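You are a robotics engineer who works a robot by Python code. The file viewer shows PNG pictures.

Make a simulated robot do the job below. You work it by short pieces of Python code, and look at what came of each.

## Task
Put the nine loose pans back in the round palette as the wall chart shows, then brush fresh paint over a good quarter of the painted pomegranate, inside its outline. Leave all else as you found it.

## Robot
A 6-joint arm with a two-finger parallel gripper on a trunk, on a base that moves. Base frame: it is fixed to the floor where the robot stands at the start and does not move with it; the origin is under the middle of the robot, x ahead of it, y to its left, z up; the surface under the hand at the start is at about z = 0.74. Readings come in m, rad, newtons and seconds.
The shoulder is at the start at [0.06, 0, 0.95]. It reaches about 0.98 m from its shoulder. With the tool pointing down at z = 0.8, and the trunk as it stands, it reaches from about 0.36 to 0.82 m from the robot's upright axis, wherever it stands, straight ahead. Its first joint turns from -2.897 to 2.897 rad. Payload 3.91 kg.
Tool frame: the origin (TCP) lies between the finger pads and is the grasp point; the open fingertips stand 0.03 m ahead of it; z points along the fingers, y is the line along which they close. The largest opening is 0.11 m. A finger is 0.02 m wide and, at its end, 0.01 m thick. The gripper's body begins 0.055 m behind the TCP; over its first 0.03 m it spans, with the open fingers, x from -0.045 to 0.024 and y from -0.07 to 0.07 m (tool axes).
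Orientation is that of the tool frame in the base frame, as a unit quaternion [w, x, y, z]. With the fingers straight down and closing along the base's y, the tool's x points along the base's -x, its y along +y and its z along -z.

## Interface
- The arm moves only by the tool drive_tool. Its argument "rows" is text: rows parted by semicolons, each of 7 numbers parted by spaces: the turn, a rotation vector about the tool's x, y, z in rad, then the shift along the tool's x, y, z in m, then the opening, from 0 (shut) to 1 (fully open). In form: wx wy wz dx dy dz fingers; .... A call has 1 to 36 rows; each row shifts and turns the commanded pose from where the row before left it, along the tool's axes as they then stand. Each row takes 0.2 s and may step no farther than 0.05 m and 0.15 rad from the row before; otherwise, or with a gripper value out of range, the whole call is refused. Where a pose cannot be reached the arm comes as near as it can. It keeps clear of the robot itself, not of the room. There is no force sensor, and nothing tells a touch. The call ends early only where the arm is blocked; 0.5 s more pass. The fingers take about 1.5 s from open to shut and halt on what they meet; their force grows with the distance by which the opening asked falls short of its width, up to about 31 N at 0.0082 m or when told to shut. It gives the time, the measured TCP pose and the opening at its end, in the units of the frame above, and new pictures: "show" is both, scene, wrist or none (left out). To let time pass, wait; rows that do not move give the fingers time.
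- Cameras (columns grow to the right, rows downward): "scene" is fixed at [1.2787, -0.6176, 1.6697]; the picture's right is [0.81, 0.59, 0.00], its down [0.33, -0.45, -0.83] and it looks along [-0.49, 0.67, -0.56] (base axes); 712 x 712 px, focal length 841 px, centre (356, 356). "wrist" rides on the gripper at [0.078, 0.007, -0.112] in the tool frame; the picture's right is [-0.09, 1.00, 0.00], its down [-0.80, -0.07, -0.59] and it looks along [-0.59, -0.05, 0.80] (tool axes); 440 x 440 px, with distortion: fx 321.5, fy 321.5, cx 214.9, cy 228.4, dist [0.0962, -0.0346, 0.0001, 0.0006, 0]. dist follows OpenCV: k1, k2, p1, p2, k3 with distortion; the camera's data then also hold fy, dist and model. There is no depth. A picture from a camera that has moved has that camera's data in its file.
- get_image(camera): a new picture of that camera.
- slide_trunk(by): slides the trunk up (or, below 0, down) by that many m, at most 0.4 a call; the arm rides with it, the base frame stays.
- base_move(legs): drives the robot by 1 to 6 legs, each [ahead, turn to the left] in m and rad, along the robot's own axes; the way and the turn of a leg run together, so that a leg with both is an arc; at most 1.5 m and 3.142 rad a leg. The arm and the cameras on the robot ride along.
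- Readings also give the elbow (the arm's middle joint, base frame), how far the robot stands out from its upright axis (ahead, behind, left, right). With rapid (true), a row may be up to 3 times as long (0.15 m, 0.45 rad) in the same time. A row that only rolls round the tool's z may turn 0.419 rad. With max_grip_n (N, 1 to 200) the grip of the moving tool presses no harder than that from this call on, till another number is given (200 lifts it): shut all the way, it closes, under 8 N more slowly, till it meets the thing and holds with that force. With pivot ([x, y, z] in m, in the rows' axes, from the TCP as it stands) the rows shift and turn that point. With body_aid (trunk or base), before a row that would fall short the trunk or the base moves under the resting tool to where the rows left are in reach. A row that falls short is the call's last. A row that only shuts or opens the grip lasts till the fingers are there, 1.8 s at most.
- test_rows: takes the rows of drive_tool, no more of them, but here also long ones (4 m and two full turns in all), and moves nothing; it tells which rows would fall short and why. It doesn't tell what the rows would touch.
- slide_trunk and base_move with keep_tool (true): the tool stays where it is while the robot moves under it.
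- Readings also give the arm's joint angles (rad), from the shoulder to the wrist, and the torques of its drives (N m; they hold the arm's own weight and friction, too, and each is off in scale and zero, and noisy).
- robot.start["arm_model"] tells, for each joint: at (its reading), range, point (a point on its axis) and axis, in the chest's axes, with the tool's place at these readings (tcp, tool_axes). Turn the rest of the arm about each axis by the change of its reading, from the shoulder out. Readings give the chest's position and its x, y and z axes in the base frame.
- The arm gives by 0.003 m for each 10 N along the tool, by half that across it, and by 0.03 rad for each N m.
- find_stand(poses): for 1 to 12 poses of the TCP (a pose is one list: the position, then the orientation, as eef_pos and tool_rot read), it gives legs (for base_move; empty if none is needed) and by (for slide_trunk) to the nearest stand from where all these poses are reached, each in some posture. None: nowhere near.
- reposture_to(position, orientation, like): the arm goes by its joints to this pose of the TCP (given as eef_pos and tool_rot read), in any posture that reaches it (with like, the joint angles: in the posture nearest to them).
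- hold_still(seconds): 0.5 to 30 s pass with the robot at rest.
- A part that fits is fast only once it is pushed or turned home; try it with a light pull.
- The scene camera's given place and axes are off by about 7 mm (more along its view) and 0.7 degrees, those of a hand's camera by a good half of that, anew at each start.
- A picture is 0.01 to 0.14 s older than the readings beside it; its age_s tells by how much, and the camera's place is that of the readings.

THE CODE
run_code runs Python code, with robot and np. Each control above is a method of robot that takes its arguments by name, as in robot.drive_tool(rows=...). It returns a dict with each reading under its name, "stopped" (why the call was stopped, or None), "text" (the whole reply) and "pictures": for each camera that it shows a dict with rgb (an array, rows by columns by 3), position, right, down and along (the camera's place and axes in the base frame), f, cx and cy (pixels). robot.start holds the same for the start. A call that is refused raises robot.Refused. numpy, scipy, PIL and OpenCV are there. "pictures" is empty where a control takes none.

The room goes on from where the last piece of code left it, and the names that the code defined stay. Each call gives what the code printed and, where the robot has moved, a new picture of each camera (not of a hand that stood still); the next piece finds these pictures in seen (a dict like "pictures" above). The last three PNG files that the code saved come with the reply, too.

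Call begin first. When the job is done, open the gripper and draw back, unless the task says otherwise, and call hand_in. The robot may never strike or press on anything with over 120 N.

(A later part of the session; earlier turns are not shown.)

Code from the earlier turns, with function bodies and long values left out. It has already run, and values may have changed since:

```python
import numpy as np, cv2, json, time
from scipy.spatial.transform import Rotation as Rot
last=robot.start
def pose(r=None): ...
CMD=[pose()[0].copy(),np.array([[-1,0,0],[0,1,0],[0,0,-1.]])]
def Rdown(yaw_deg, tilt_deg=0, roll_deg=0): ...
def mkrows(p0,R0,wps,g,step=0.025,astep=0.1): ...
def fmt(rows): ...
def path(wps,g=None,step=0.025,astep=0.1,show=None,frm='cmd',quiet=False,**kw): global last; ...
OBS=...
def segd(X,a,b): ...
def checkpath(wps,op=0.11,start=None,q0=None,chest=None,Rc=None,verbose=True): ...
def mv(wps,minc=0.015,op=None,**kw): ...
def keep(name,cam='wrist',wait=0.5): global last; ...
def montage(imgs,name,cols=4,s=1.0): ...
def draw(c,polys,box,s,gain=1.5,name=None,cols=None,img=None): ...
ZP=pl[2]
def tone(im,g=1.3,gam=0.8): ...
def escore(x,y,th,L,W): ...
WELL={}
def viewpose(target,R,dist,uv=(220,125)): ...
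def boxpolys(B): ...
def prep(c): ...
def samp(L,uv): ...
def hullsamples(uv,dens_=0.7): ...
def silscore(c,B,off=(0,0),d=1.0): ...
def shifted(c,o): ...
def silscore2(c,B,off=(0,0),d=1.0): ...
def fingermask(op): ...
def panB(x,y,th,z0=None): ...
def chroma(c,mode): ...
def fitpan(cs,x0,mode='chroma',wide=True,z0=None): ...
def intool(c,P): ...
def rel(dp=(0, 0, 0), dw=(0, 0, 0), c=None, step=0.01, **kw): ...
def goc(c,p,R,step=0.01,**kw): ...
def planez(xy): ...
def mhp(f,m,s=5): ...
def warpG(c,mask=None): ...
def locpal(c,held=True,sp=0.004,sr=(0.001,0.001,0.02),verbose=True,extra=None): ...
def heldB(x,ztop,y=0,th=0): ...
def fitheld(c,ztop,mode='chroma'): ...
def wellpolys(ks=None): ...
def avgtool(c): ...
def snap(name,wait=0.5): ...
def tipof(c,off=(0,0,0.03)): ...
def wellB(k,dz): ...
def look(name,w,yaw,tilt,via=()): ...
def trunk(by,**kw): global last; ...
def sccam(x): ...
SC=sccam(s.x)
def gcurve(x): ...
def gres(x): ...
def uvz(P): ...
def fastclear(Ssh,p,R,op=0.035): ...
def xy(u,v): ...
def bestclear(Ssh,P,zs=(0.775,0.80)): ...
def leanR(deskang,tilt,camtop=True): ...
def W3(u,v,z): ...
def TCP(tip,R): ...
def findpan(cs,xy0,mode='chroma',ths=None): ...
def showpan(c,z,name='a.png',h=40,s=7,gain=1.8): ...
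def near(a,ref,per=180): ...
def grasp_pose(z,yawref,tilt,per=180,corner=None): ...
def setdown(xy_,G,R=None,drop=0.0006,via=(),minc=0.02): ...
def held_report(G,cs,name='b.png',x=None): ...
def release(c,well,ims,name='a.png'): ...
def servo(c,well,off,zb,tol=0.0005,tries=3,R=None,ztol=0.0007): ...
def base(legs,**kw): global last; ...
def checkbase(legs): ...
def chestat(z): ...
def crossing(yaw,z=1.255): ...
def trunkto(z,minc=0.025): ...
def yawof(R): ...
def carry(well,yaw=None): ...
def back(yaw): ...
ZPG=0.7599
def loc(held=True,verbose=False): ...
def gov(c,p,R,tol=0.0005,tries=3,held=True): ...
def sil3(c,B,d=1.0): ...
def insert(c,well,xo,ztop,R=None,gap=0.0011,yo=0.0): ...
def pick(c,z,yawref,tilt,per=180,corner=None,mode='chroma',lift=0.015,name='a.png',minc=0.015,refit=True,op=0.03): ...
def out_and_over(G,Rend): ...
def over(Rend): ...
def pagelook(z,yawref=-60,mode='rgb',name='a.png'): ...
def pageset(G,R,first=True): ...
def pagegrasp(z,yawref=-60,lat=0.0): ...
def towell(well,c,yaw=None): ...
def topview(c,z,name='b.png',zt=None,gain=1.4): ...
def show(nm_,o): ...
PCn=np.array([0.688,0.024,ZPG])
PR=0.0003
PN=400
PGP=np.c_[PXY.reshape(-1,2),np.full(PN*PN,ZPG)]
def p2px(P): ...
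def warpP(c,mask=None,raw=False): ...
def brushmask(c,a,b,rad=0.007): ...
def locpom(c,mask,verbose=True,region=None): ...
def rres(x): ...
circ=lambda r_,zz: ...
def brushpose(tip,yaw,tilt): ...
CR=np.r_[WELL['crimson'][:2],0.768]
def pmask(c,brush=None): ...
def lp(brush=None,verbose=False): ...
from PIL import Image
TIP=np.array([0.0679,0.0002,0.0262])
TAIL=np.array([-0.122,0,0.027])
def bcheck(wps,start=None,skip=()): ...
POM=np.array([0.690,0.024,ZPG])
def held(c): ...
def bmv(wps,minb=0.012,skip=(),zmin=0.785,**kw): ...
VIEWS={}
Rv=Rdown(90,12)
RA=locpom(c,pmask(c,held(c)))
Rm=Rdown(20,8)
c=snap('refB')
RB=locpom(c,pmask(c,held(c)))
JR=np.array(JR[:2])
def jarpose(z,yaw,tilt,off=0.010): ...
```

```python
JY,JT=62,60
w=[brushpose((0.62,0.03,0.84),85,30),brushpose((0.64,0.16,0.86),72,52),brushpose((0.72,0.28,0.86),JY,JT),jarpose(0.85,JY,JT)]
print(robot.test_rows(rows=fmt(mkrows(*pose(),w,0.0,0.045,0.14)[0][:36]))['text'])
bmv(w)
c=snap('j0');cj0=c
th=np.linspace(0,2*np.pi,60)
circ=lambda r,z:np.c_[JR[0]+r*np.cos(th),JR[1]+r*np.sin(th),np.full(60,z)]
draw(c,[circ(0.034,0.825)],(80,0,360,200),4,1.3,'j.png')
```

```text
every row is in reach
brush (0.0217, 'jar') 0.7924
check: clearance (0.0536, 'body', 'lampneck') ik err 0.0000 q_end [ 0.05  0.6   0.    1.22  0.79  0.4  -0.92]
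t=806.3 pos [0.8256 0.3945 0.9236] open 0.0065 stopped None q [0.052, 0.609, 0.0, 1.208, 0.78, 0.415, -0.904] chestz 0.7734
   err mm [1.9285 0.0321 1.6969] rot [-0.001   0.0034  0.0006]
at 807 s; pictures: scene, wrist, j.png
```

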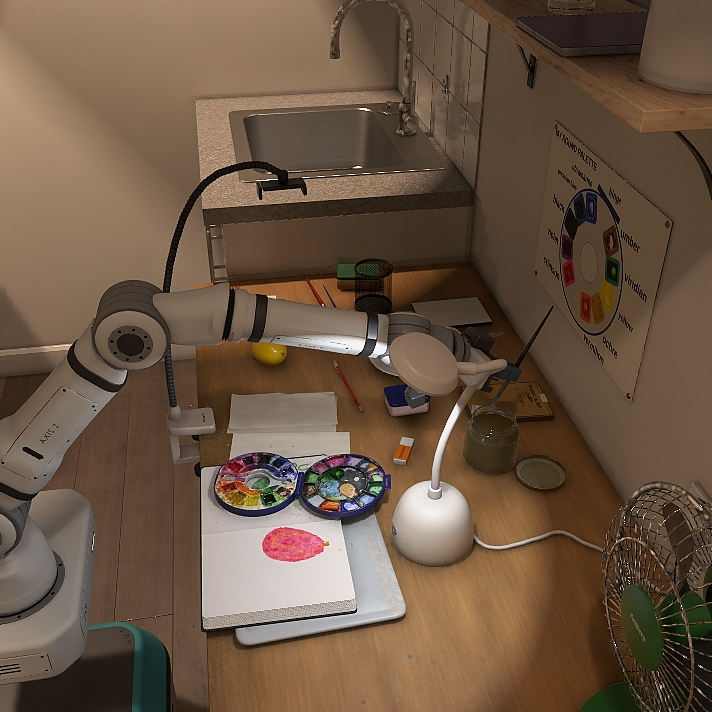

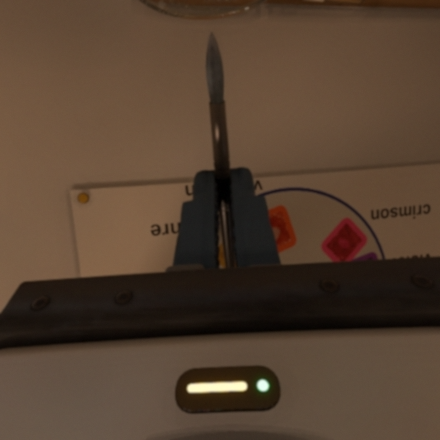

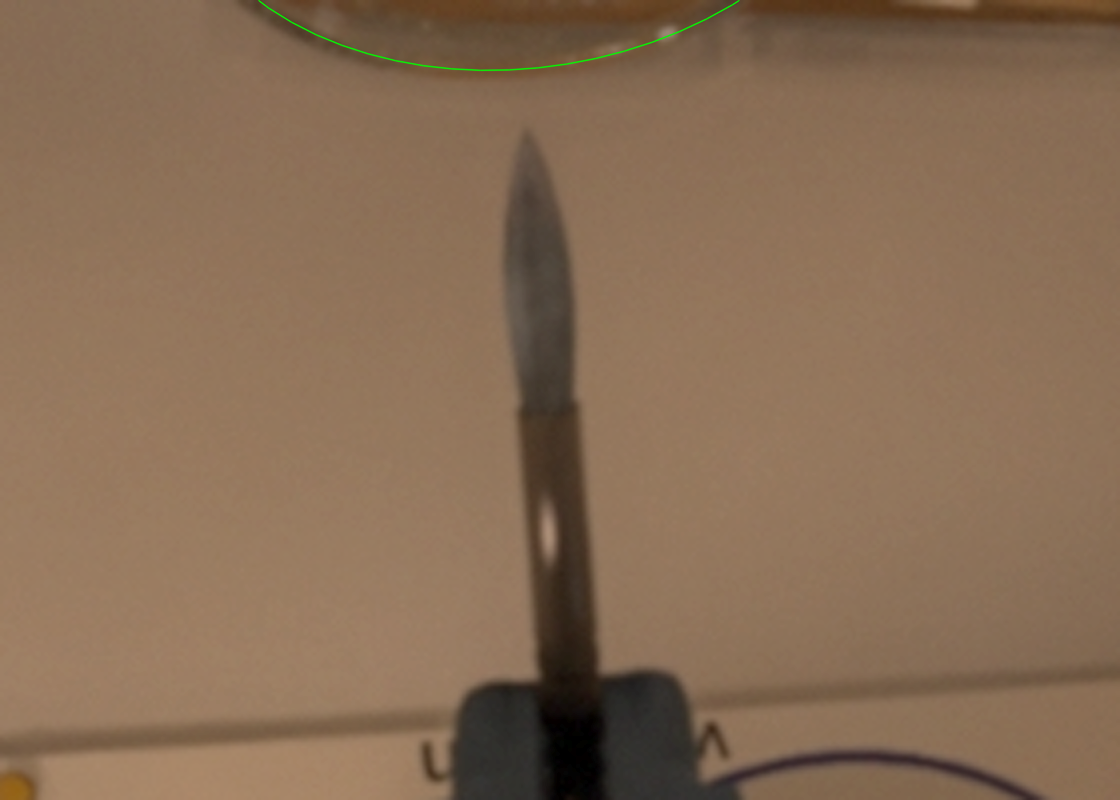

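```python
bmv([jarpose(0.812,JY,JT)],minb=0.008,step=0.012)
c=snap('j1');cj1=c
s=keep('sj1','scene',0);S=dict(SC);S['rgb']=s['rgb']
a=draw(c,[circ(0.034,0.825),circ(0.04,0.80)],(80,0,360,200),3,1.5,cols=[(0,255,0),(0,255,255)])
b=draw(S,[circ(0.034,0.825),circ(0.04,0.80)],(420,370,560,470),6,1.5,cols=[(0,255,0),(0,255,255)])
Image.fromarray(np.hstack([a,b])).save('j.png')
```

```text
brush (0.0171, 'jar') 0.812
check: clearance (0.0367, 'f2', 'jar') ik err 0.0000 q_end [ 0.05  0.62  0.    1.29  0.97  0.35 -1.11]
t=808.0 pos [0.8242 0.3959 0.8831] open 0.0065 stopped None q [0.049, 0.627, 0.0, 1.292, 0.991, 0.342, -1.131] chestz 0.7734
   err mm [ 0.5285  1.4321 -0.8031] rot [ 0.005  -0.0066  0.0007]
at 808 s; pictures: scene, wrist, j.png
```

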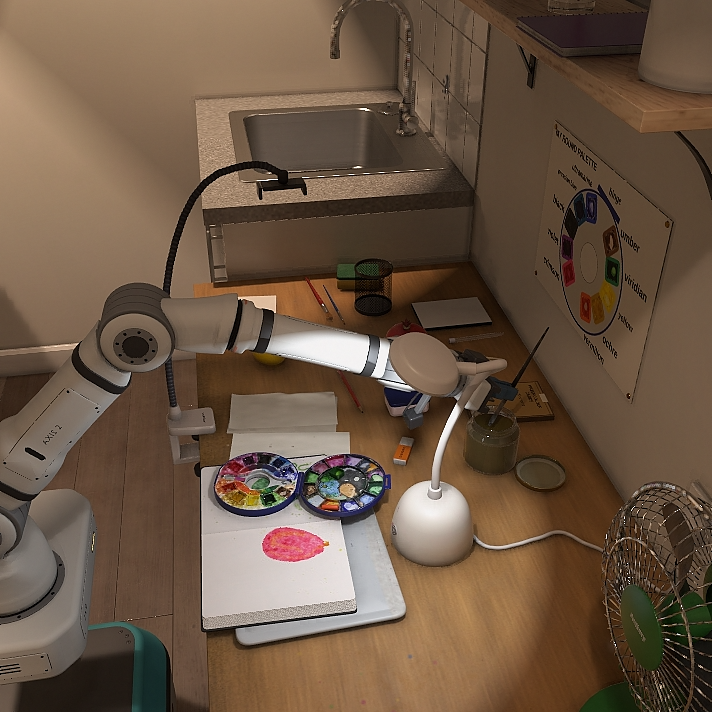

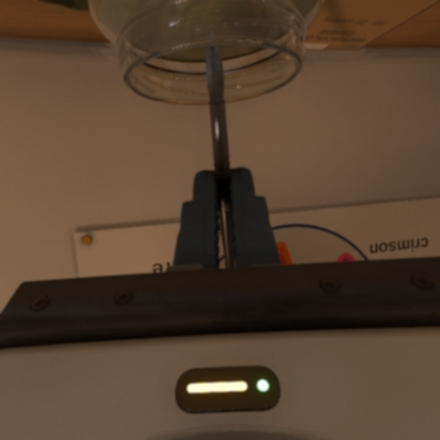

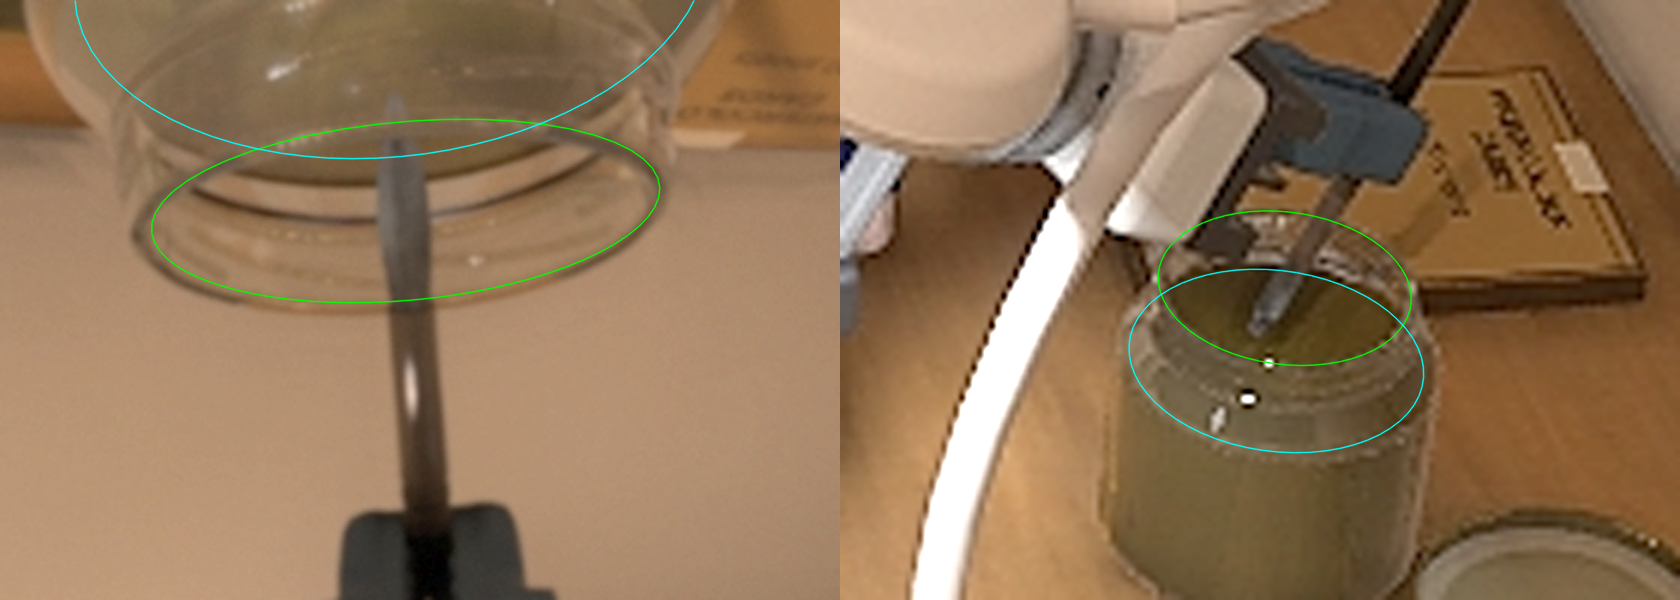

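```python
bmv([jarpose(0.783,JY,JT)],minb=0.008,minc=0.006,zmin=0.78,step=0.01)
c=snap('j2');cj2=c
s=keep('sj2','scene',0);S=dict(SC);S['rgb']=s['rgb']
a=draw(c,[],(80,0,360,200),3,1.5)
b=draw(S,[],(420,370,560,470),6,1.5)
Image.fromarray(np.hstack([a,b])).save('j.png')
print(c['tool'][0]+c['tool'][1]@TIP,last['joint torques'])
```

```text
brush (0.011, 'jar') 0.783
check: clearance (0.0098, 'f2', 'jar') ik err 0.0000 q_end [ 0.05  0.65  0.    1.33  1.13  0.32 -1.28]
t=809.4 pos [0.8225 0.3933 0.8543] open 0.0065 stopped None q [0.049, 0.642, 0.0, 1.337, 1.121, 0.309, -1.264] chestz 0.7734
   err mm [-1.1715 -1.1679 -0.6031] rot [ 0.0013  0.0019 -0.0067]
[0.8171 0.3835 0.7832] [-0.51, -31.06, 0.63, -8.03, 0.49, -0.2, 0.05]
at 810 s; pictures: scene, wrist, j.png
```

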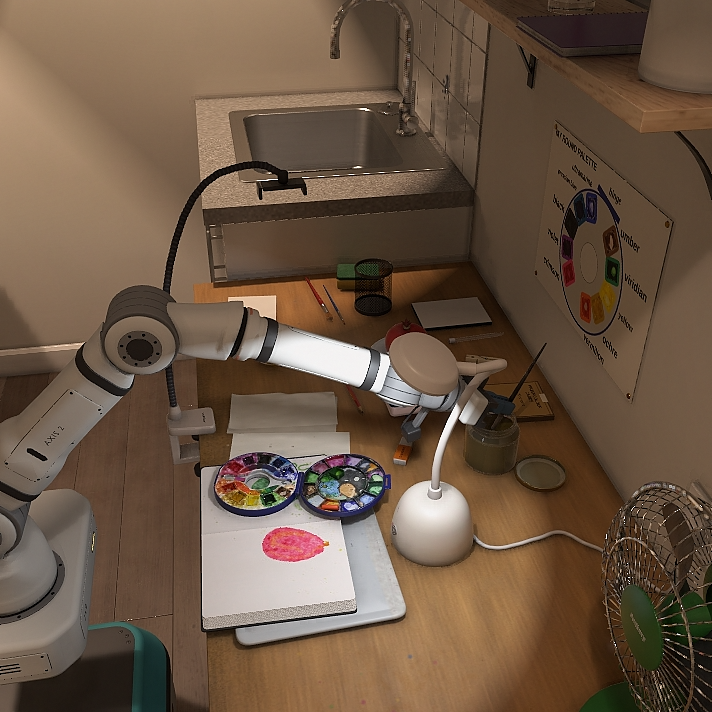

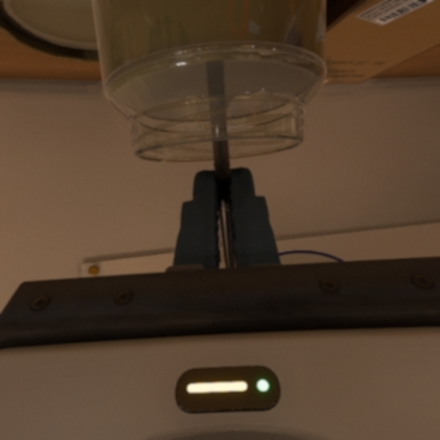

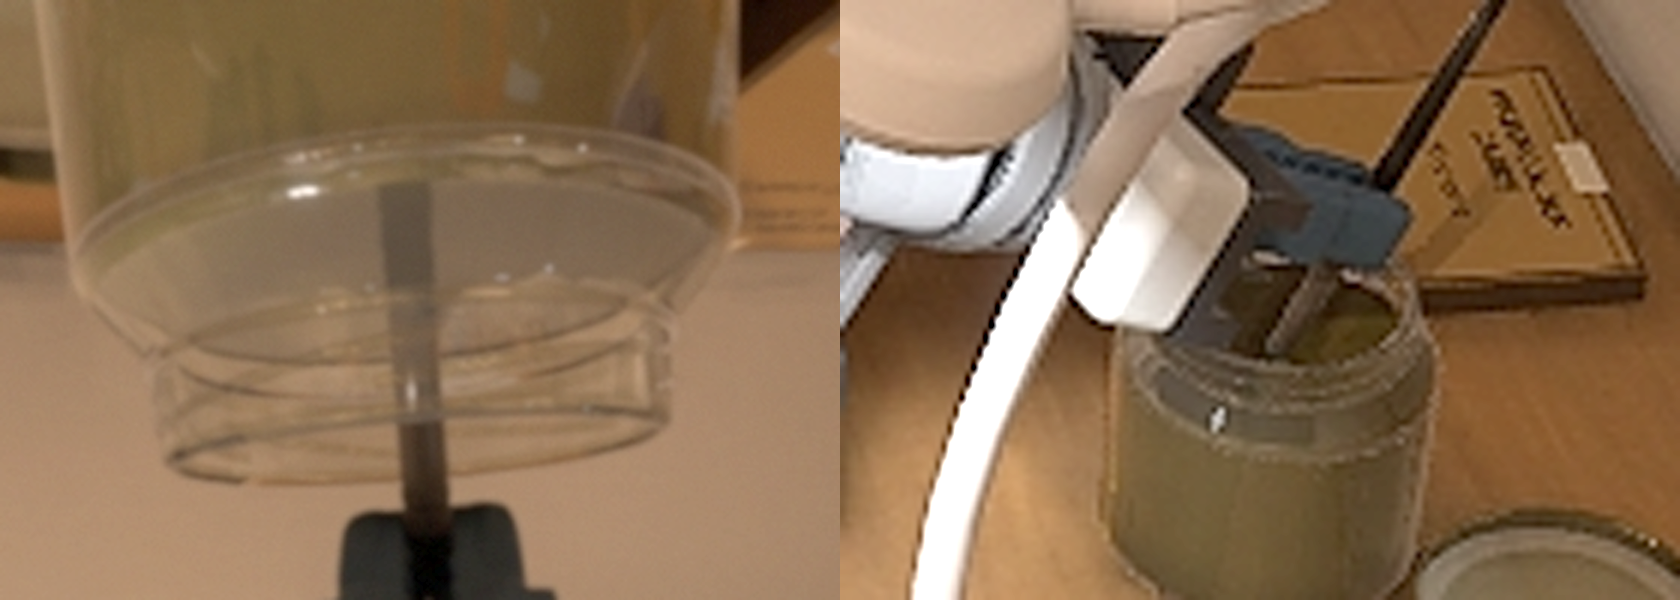

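```python
def jp(z,off=0.018,side=0):
    p,R=jarpose(z,JY,JT,off);return p+R[:,1]*side,R
w=[jp(0.783),jp(0.775)]
bmv(w,minb=0.006,minc=0.004,zmin=0.77,step=0.006)
c=snap('j3');cj3=c
path([jp(0.775,side=0.004),jp(0.775,side=-0.004),jp(0.775,side=0.004),jp(0.775,side=-0.004),jp(0.775)],step=0.004)
path([jp(0.79,0.016),jp(0.815,0.010)],step=0.008)
robot.hold_still(seconds=1.5)
path([jp(0.852,0.010)],step=0.012)
c=snap('j4');cj4=c
a=draw(cj3,[],(80,0,360,200),3,1.5)
b=draw(cj0,[],(165,0,265,200),3,1.5);d=draw(cj4,[],(165,0,265,200),3,1.5)
Image.fromarray(np.hstack([a,b,d])).save('j.png')
```

```text
brush (0.0138, 'jar') 0.775
check: clearance (0.0087, 'f2', 'jar') ik err 0.0000 q_end [ 0.06  0.63  0.    1.38  1.23  0.31 -1.38]
t=811.1 pos [0.82   0.3875 0.8475] open 0.0065 stopped None q [0.056, 0.635, 0.0, 1.37, 1.204, 0.312, -1.358] chestz 0.7734
   err mm [0.0843 0.0956 0.5969] rot [-0.001   0.0034  0.0006]
t=813.6 pos [0.8199 0.3878 0.847 ] open 0.0065 stopped None q [0.056, 0.637, 0.0, 1.37, 1.204, 0.312, -1.358] chestz 0.7734
   err mm [-0.0157  0.3956  0.0969] rot [-0.001   0.0034  0.0006]
t=815.0 pos [0.8229 0.3941 0.8879] open 0.0065 stopped None q [0.051, 0.623, 0.0, 1.279, 0.935, 0.358, -1.073] chestz 0.7734
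   err mm [-0.7715 -0.3679  0.9969] rot [-0.001   0.0034  0.0006]
t=817.7 pos [0.8236 0.3959 0.9249] open 0.0065 stopped None q [0.051, 0.607, 0.0, 1.206, 0.771, 0.417, -0.895] chestz 0.7734
   err mm [-0.0715  1.4321  0.9969] rot [-0.001   0.0034  0.0006]
at 818 s; pictures: scene, wrist, j.png
```

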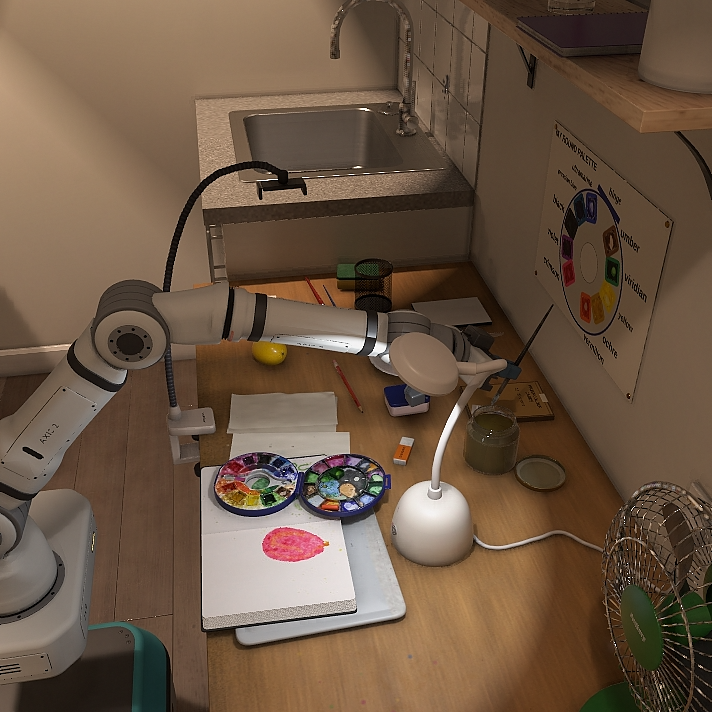

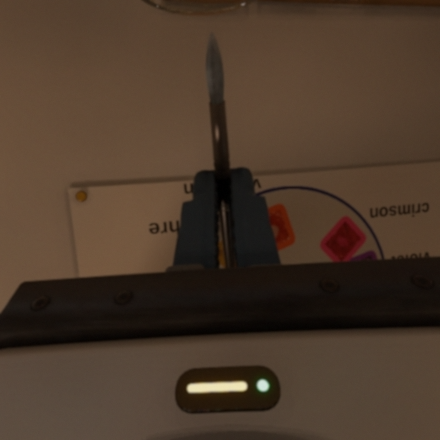

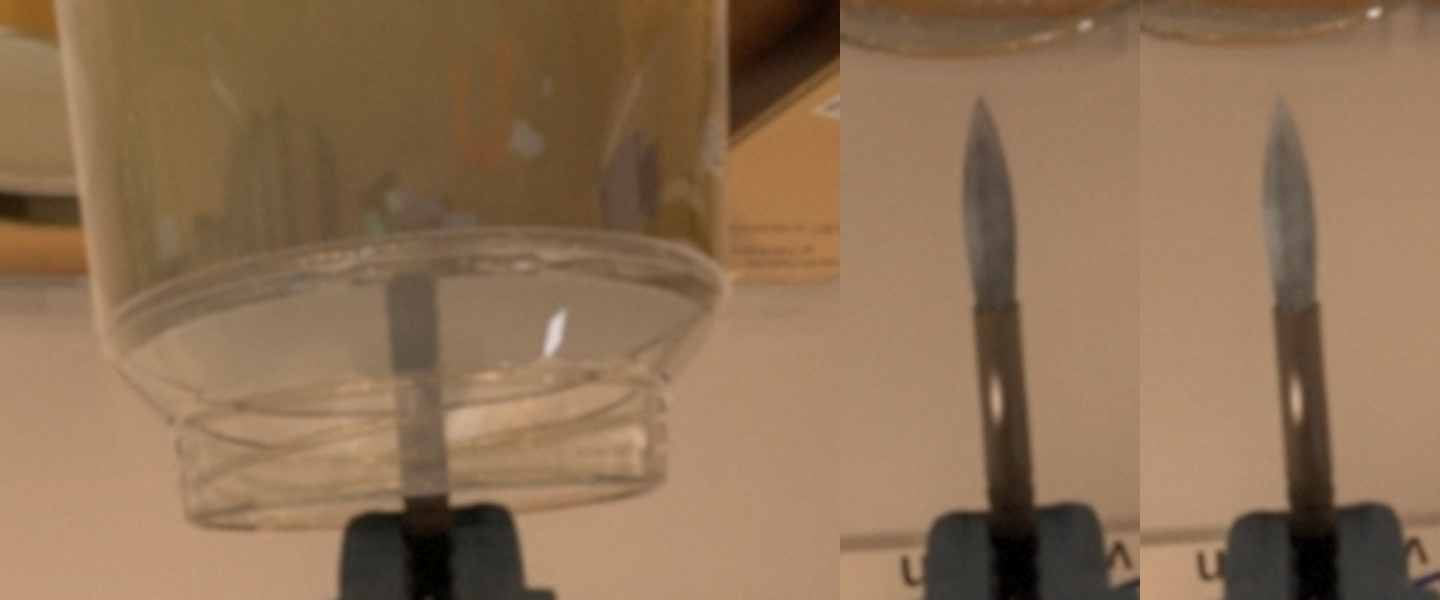

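```python
print(WELL['crimson'],CR)
CY,CTL=90,55
CRP=np.array([0.5213,0.0992,0.771])
Rc_=Rdown(CY,CTL)
hov=CRP-0.04*Rc_[:,2]
w=[brushpose((0.72,0.28,0.86),JY,JT),brushpose((0.62,0.16,0.84),75,55),brushpose((0.54,0.08,0.815),CY,CTL),brushpose(hov,CY,CTL)]
bmv(w)
c=snap('c0')
cc0=locpal(c,held=False,extra=brushmask(c,*held(c),rad=0.005),sr=(0.003,0.003,0.004),sp=0.002)
def rectw(n,z,L=0.019,W=0.016):
    x,y,a=WELL[n][:3];a=np.radians(a);e=np.array([np.cos(a),np.sin(a)]);f=np.array([-e[1],e[0]])
    return np.array([np.r_[np.array([x,y])+e*i*L/2+f*j*W/2,z] for i,j in ((1,1),(1,-1),(-1,-1),(-1,1),(1,1))])
a=draw(c,[rectw(n,ZP) for n in WELL],(60,0,360,130),4,1.5);b=draw(cc0,[rectw(n,ZP) for n in WELL],(60,0,360,130),4,1.5)
Image.fromarray(np.vstack([a,b])).save('c.png')
```

```text
[np.float64(0.5212885362347903), np.float64(0.09923366541122465), np.float64(177.25260004539535), 0.0205, 0.0173] [0.5213 0.0992 0.768 ]
brush (0.0244, 'jar') 0.7939
check: clearance (0.0543, 'body', 'lampneck') ik err 0.0000 q_end [ 0.39 -0.25  0.    2.45  1.23  0.92 -1.95]
t=822.7 pos [0.5232 0.0813 0.8607] open 0.0065 stopped None q [0.396, -0.234, 0.0, 2.449, 1.237, 0.927, -1.977] chestz 0.7734
   err mm [ 1.7    -2.618  -3.8912] rot [ 0.0034 -0.0007  0.0044]
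  loc d mm [ 0.89 -0.28  0.01] mrad [-0.4  3.5 -2.5] ncc 0.86 n 21031 sd [0.04 0.06 0.04] tcp [524.57  81.53 860.92]
at 823 s; pictures: scene, wrist, c.png
```

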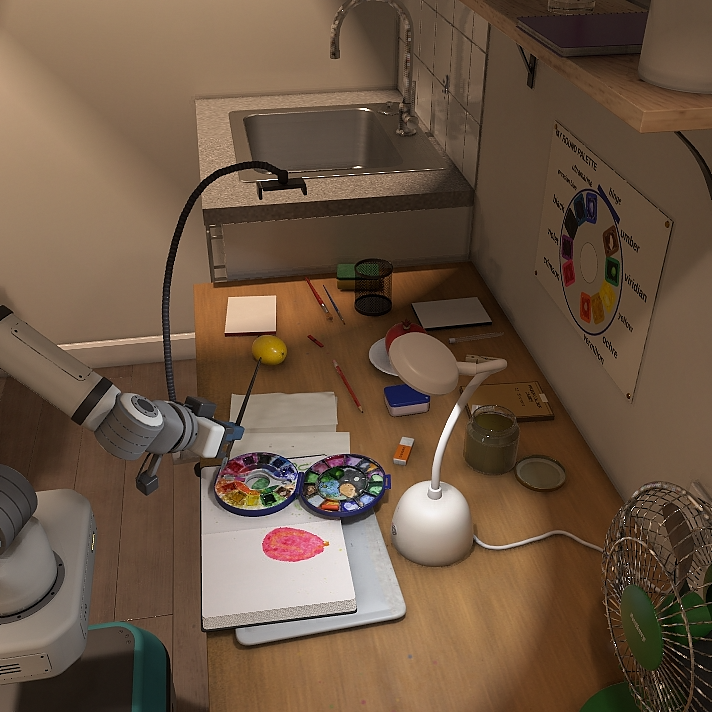

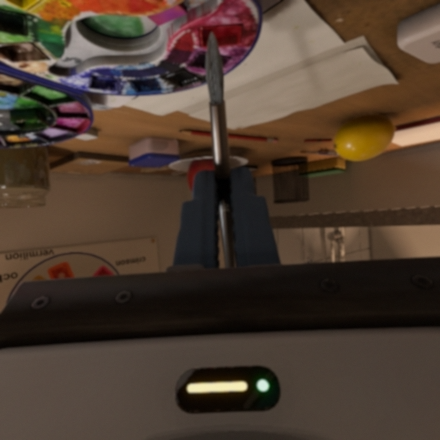

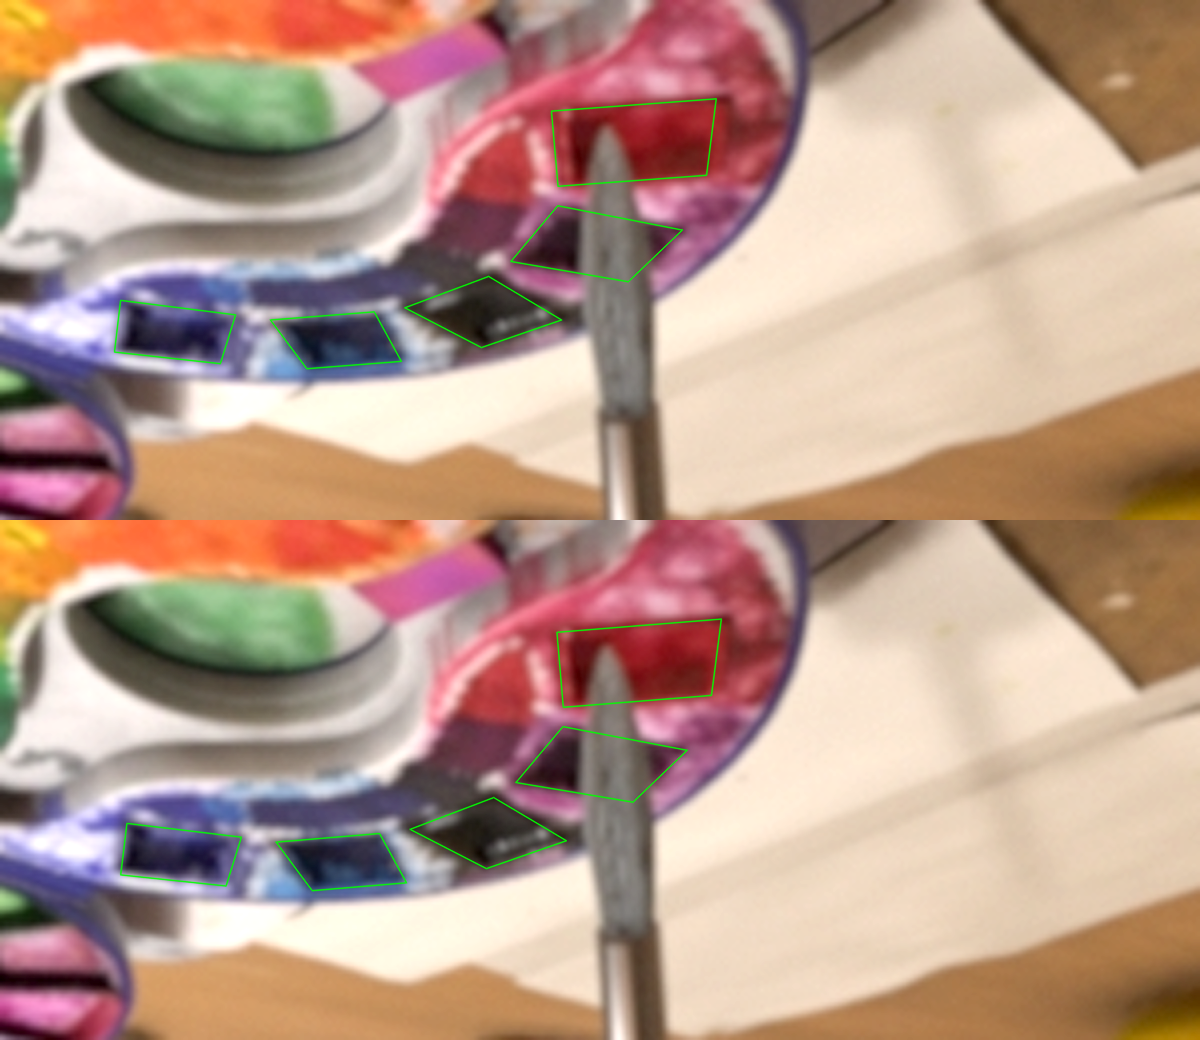

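```python
def bt(c): p,R=c['tool'];return p+R@TIP
def lpal(v=True):
    c=snap('h');return locpal(c,held=False,extra=brushmask(c,*held(c),rad=0.006),sr=(0.003,0.003,0.004),sp=0.002,verbose=v)
CMD[0],CMD[1]=cc0['tool']
path([brushpose(CRP+[0,0,0.018],CY,CTL),brushpose(CRP+[0,0,0.005],CY,CTL)],step=0.01)
cc1=lpal();print(bt(cc1))
goc(cc1,*brushpose(CRP+[0,0,0.0],CY,CTL),step=0.003)
cc2=lpal();print(bt(cc2))
Image.fromarray(np.hstack([draw(x,[rectw('crimson',ZP)],(160,0,270,130),6,1.5) for x in (cc1,cc2)])).save('c.png')
```

```text
t=824.7 pos [0.5198 0.1167 0.8486] open 0.0065 stopped None q [0.269, -0.178, 0.0, 2.442, 1.321, 0.812, -1.995] chestz 0.7734
   err mm [-1.7     0.0159  1.9519] rot [-0.0048 -0.0051  0.0037]
  loc d mm [ 0.65 -0.28 -0.4 ] mrad [ 0.1  3.9 -0.7] ncc 0.89 n 13601 sd [0.04 0.09 0.05] tcp [520.61 117.02 847.59]
[0.5206 0.0992 0.777 ]
t=826.1 pos [0.5209 0.1167 0.8419] open 0.0065 stopped None q [0.274, -0.168, 0.0, 2.459, 1.367, 0.806, -2.046] chestz 0.7734
   err mm [-0.6     0.0159  0.2519] rot [ 0.0097 -0.0069 -0.002 ]
  loc d mm [ 1.02  0.13 -0.68] mrad [0.2 4.6 1.6] ncc 0.86 n 15697 sd [0.03 0.07 0.04] tcp [521.46 116.8  841.04]
[0.5214 0.0999 0.7702]
at 827 s; pictures: scene, wrist, c.png
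```

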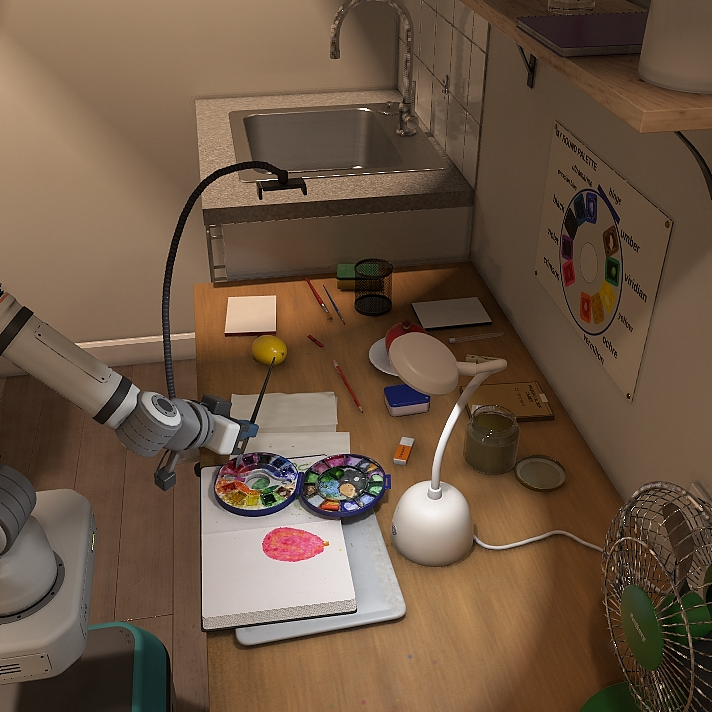

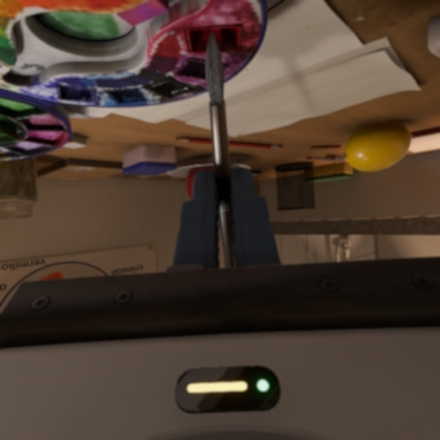

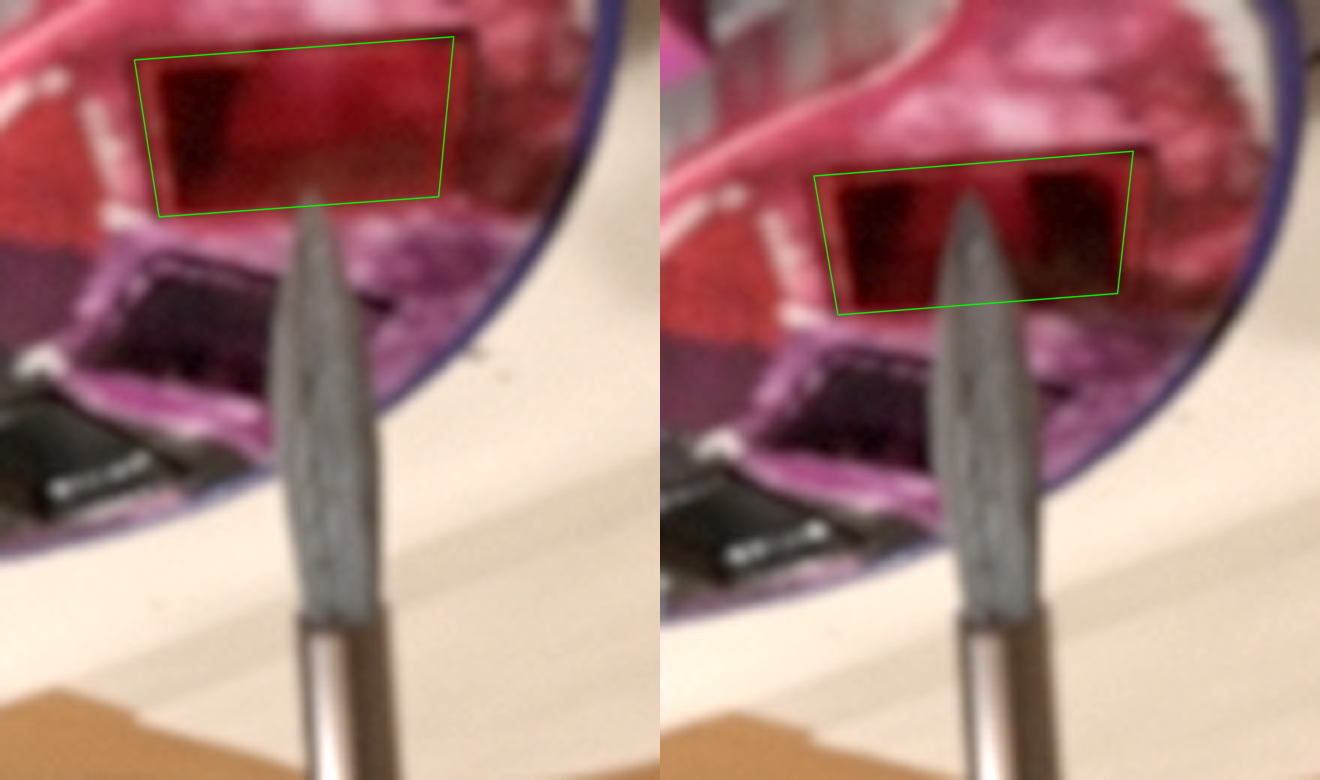

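```python
goc(cc2,*brushpose(CRP+[0,0.002,-0.003],CY,CTL),step=0.002)
cc3=lpal();print(bt(cc3),last['joint torques'])
Image.fromarray(np.hstack([draw(x,[],(160,0,270,130),6,1.5) for x in (cc2,cc3)])).save('c.png')
```

```text
t=827.1 pos [0.5215 0.1181 0.8396] open 0.0065 stopped None q [0.267, -0.159, 0.0, 2.449, 1.346, 0.803, -2.032] chestz 0.7735
   err mm [ 0.     -0.5841  0.9519] rot [-0.0048 -0.0051  0.0037]
  loc d mm [-0.05  0.08 -0.53] mrad [-0.1  3.4  0.6] ncc 0.87 n 15925 sd [0.03 0.07 0.04] tcp [521.92 118.33 839.2 ]
[0.5219 0.1005 0.7686] [0.12, -7.75, 0.37, -5.8, 0.55, 0.3, 0.07]
at 828 s; pictures: scene, wrist, c.png
```

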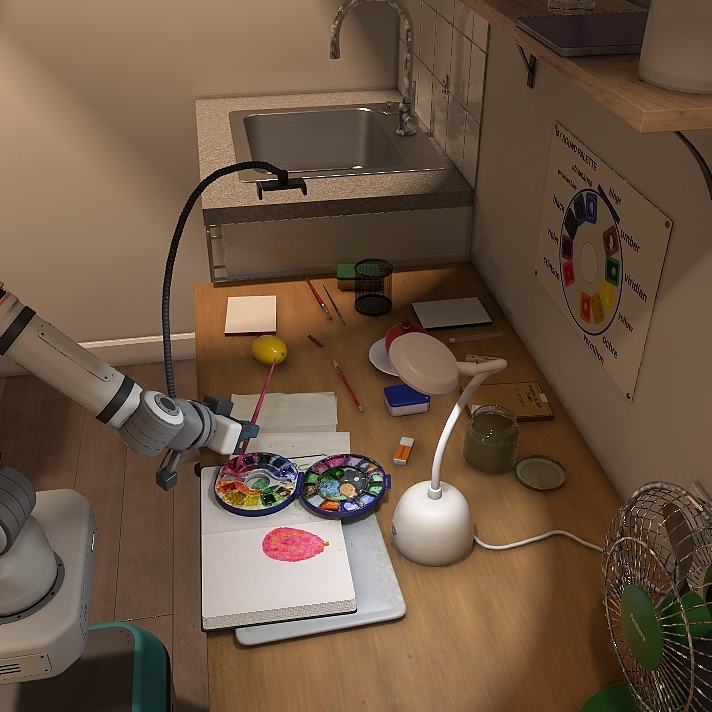

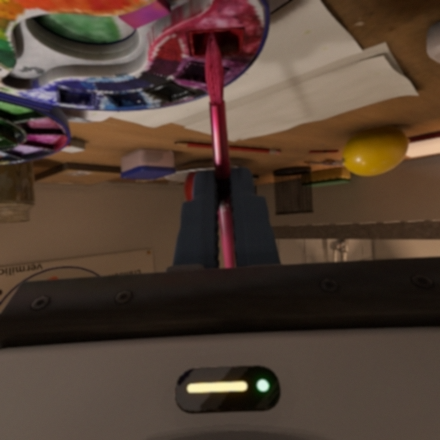

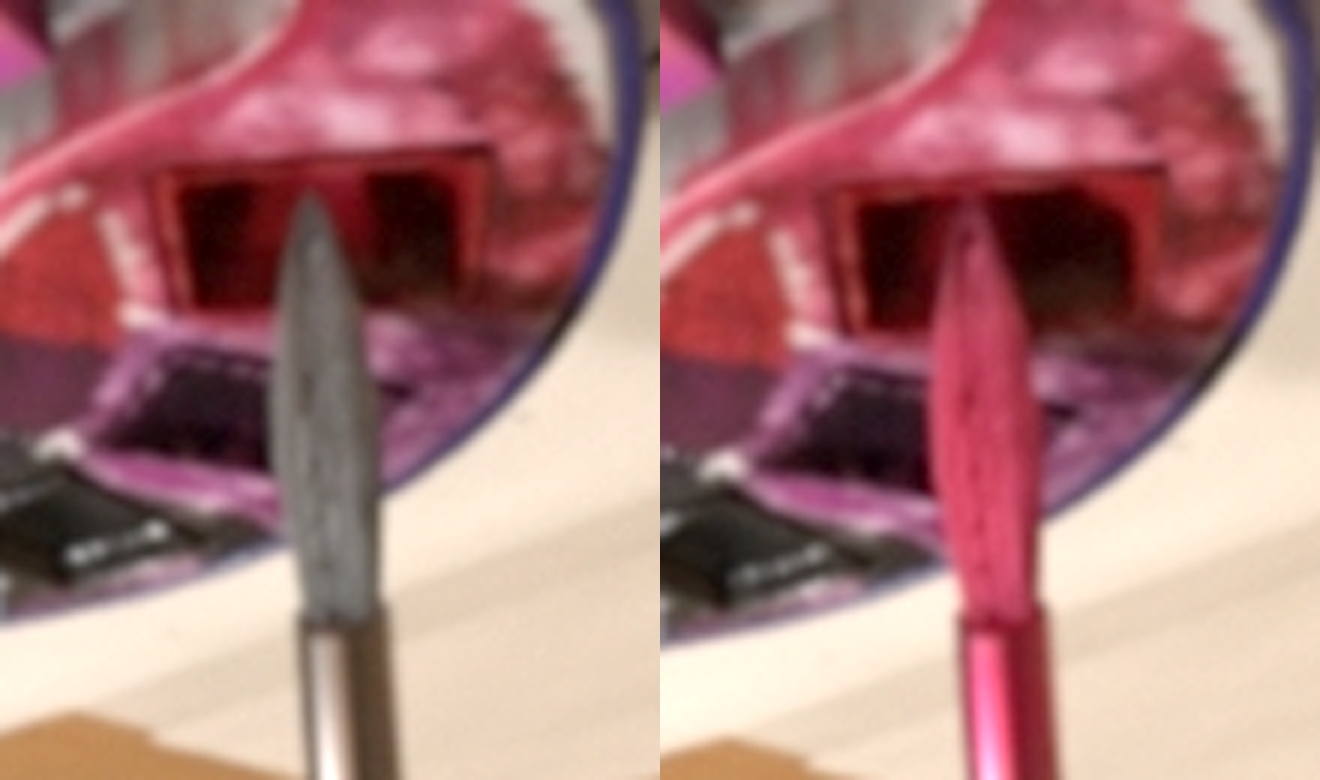

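```python
CMD[0],CMD[1]=cc3['tool'];p0,R0=cc3['tool']
w=[(p0+[dx,0,0.0002],R0) for dx in (0.0022,-0.0032,0.0022,-0.0032,0.0022,-0.0032,-0.0005)]
path(w,step=0.003)
cc4=lpal();print(bt(cc4))
goc(cc4,cc4['tool'][0]+[0,0,0.02],cc4['tool'][1],step=0.005)
cc5=snap('c5')
Image.fromarray(np.hstack([draw(x,[],(160,0,270,130),6,1.5) for x in (cc4,cc5)])).save('c.png')
```

```text
t=830.3 pos [0.5211 0.1185 0.8396] open 0.0065 stopped None q [0.267, -0.159, 0.0, 2.449, 1.346, 0.805, -2.03] chestz 0.7734
   err mm [-0.316   0.1709  0.1959] rot [-0.0019 -0.0023  0.0016]
  loc d mm [-0.1   0.07 -0.57] mrad [0.5 3.7 0.4] ncc 0.87 n 15660 sd [0.03 0.08 0.04] tcp [521.64 118.66 839.27]
[0.5216 0.1009 0.7687]
t=831.9 pos [0.5211 0.1161 0.8595] open 0.0065 stopped None q [0.267, -0.194, 0.0, 2.417, 1.286, 0.82, -1.943] chestz 0.7734
   err mm [-0.539  -2.5587  0.2265] rot [-0.0015 -0.0057 -0.0009]
at 832 s; pictures: scene, wrist, c.png
```

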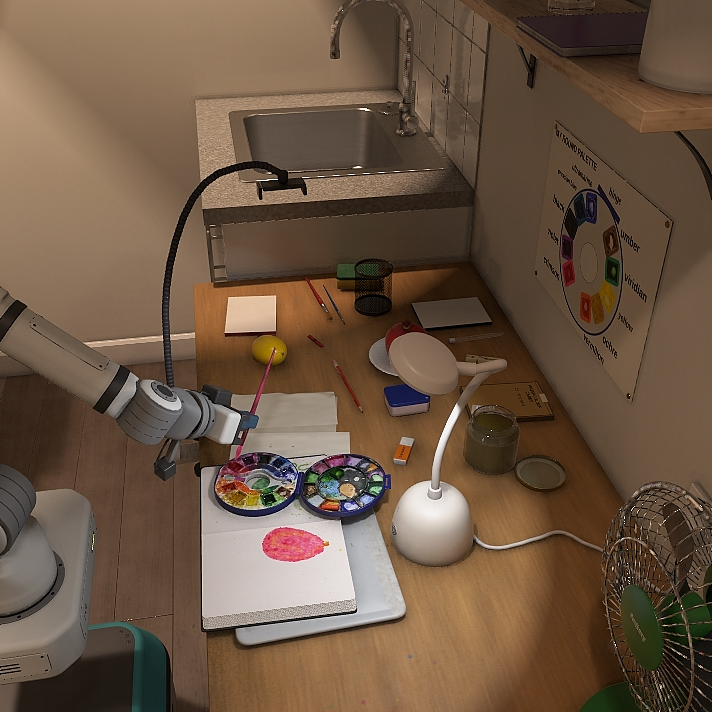

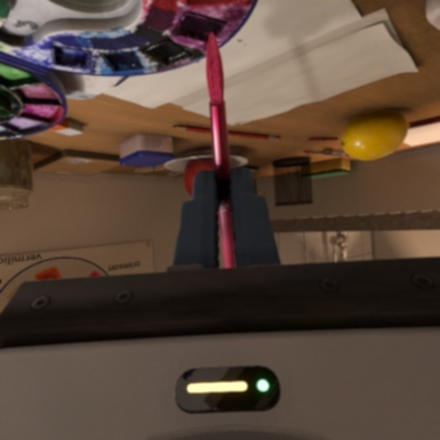

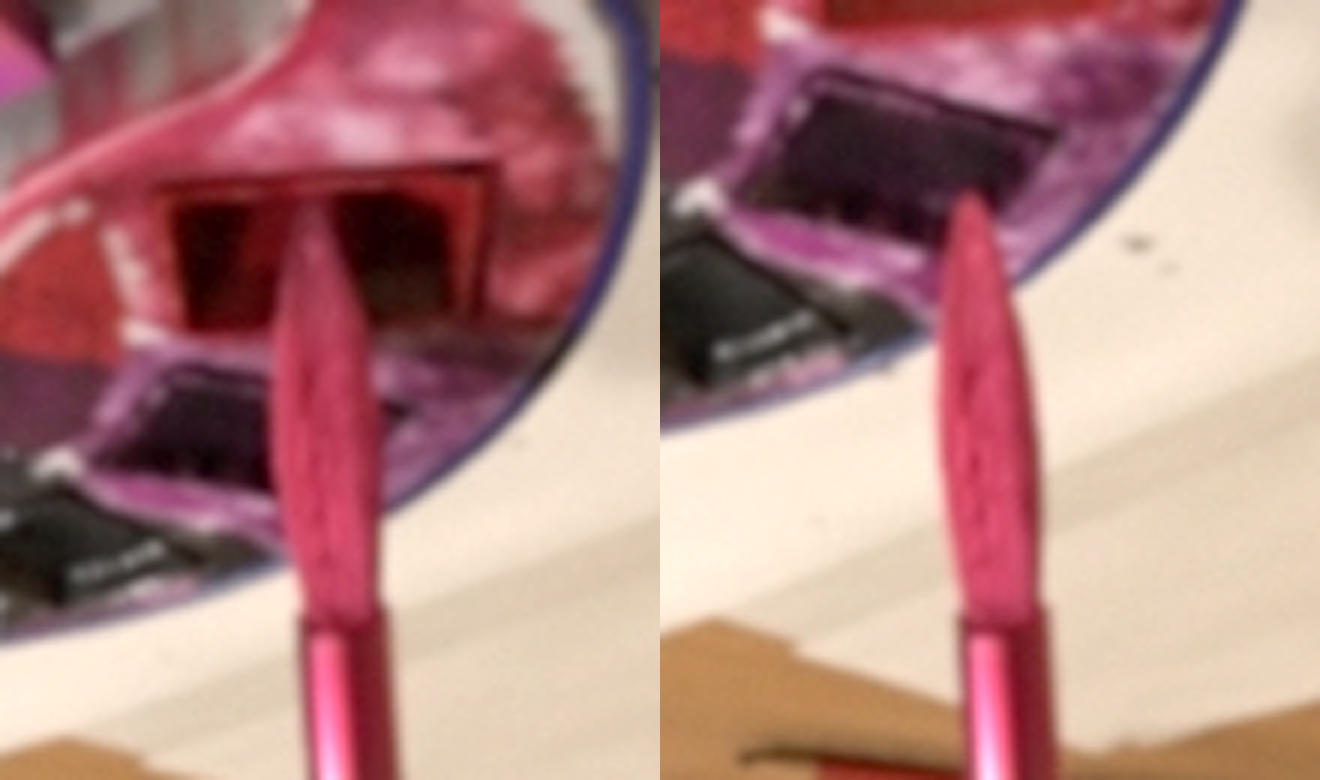

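```python
imB,mB=warpP(RB,pmask(RB,held(RB)),raw=True);imA,mA=warpP(RA,pmask(RA,held(RA)),raw=True)
lg=np.log((imB[...,1]+8)/(imB[...,0]+8))
M=((lg<-0.45)&mB).astype(np.uint8);n,lab,st,ce=cv2.connectedComponentsWithStats(M);M=(lab==1+np.argmax(st[1:,4])).astype(np.uint8)
from scipy import ndimage as ndi
PM=ndi.binary_fill_holes(M);DT=ndi.distance_transform_edt(PM)*PR
print('area mm2',PM.sum()*PR**2*1e6,PN,PCn,[ (d,round((DT>d*1e-3).sum()/PM.sum(),2)) for d in (3,5,8,10,12)])
PGx=PGP.reshape(PN,PN,3);POMC=PGx[PM].mean(0);print(POMC,PGx[PM].min(0),PGx[PM].max(0))
o=tone(imB,1.2).copy();oa=tone(imA,1.2).copy()
for d,col in ((0,(0,255,0)),(0.008,(0,0,255))):
    cs,_=cv2.findContours((DT>d).astype(np.uint8),cv2.RETR_EXTERNAL,cv2.CHAIN_APPROX_NONE);cv2.drawContours(o,cs,-1,col,1);cv2.drawContours(oa,cs,-1,col,1)
montage([o,oa],'p.png',2,1.6)
```

```text
code116:2: RuntimeWarning: invalid value encountered in log
  lg=np.log((imB[...,1]+8)/(imB[...,0]+8))
area mm2 4672.349999999999 400 [0.688  0.024  0.7599] [(3, np.float64(0.84)), (5, np.float64(0.74)), (8, np.float64(0.61)), (10, np.float64(0.52)), (12, np.float64(0.45))]
[0.6928 0.0316 0.7599] [ 0.6497 -0.0064  0.7599] [0.7373 0.0664 0.7599]
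at 832 s; pictures: p.png
```

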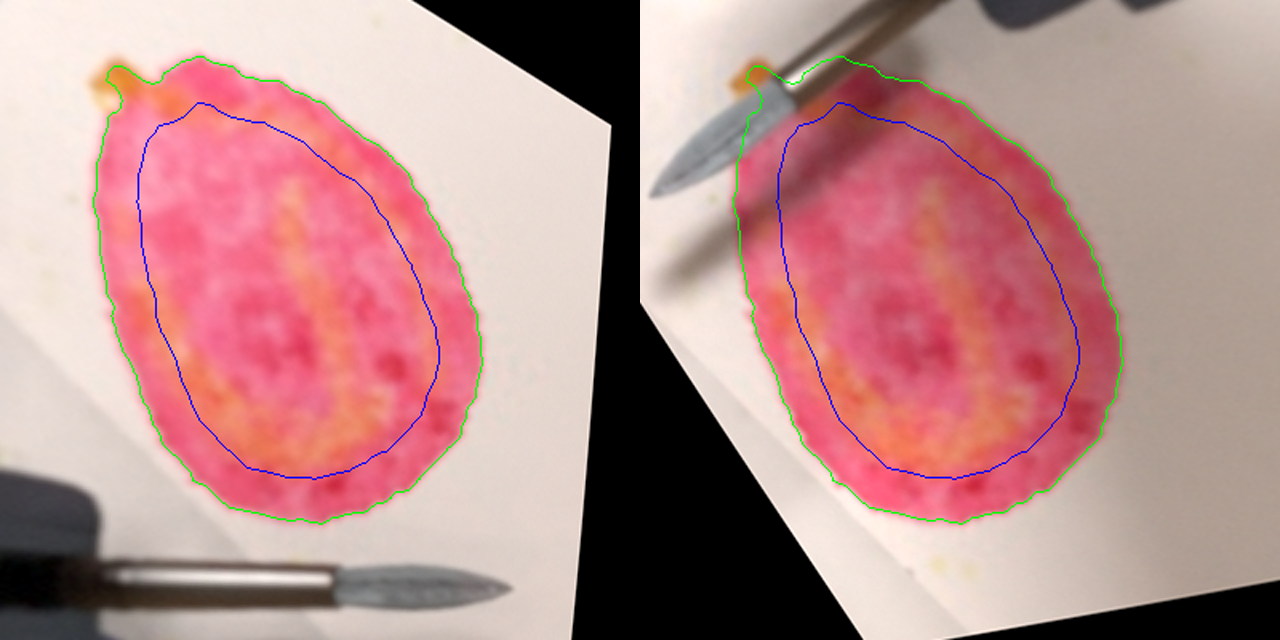

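```python
PY,PT=90,55
def lpo(v=True):
    c=snap('h');return locpom(c,fingermask(c['open'])*brushmask(c,*held(c),rad=0.006),v)
w=[brushpose((0.53,0.095,0.805),CY,CTL),brushpose((0.66,0.02,0.80),PY,PT),brushpose((0.692,0.0,0.778),PY,PT)]
bmv(w,zmin=0.77)
cp0=lpo();print(bt(cp0),cp0['ncc'])
cs,_=cv2.findContours(PM.astype(np.uint8),cv2.RETR_EXTERNAL,cv2.CHAIN_APPROX_NONE);OUT=PGx[cs[0][:,0,1],cs[0][:,0,0]]
draw(cp0,[OUT],(60,0,360,130),4,1.2,'p.png')
```

```text
brush (0.143, 'lampbase') 0.778
check: clearance (0.135, 'f2', 'lampbase') ik err 0.0000 q_end [ 0.71  0.15  0.    2.09  1.11  1.14 -2.1 ]
t=835.0 pos [0.6917 0.019  0.8496] open 0.0065 stopped None q [0.7, 0.147, 0.0, 2.086, 1.117, 1.138, -2.096] chestz 0.7734
   err mm [-0.5     1.5159  0.9519] rot [ 0.0034  0.0019 -0.0006]
  pom loc [ 1.67  1.22 -2.26 -1.56 -6.71  1.11] ncc 0.93
[0.6932 0.0036 0.7767] 0.92556995
at 835 s; pictures: scene, wrist, p.png
```

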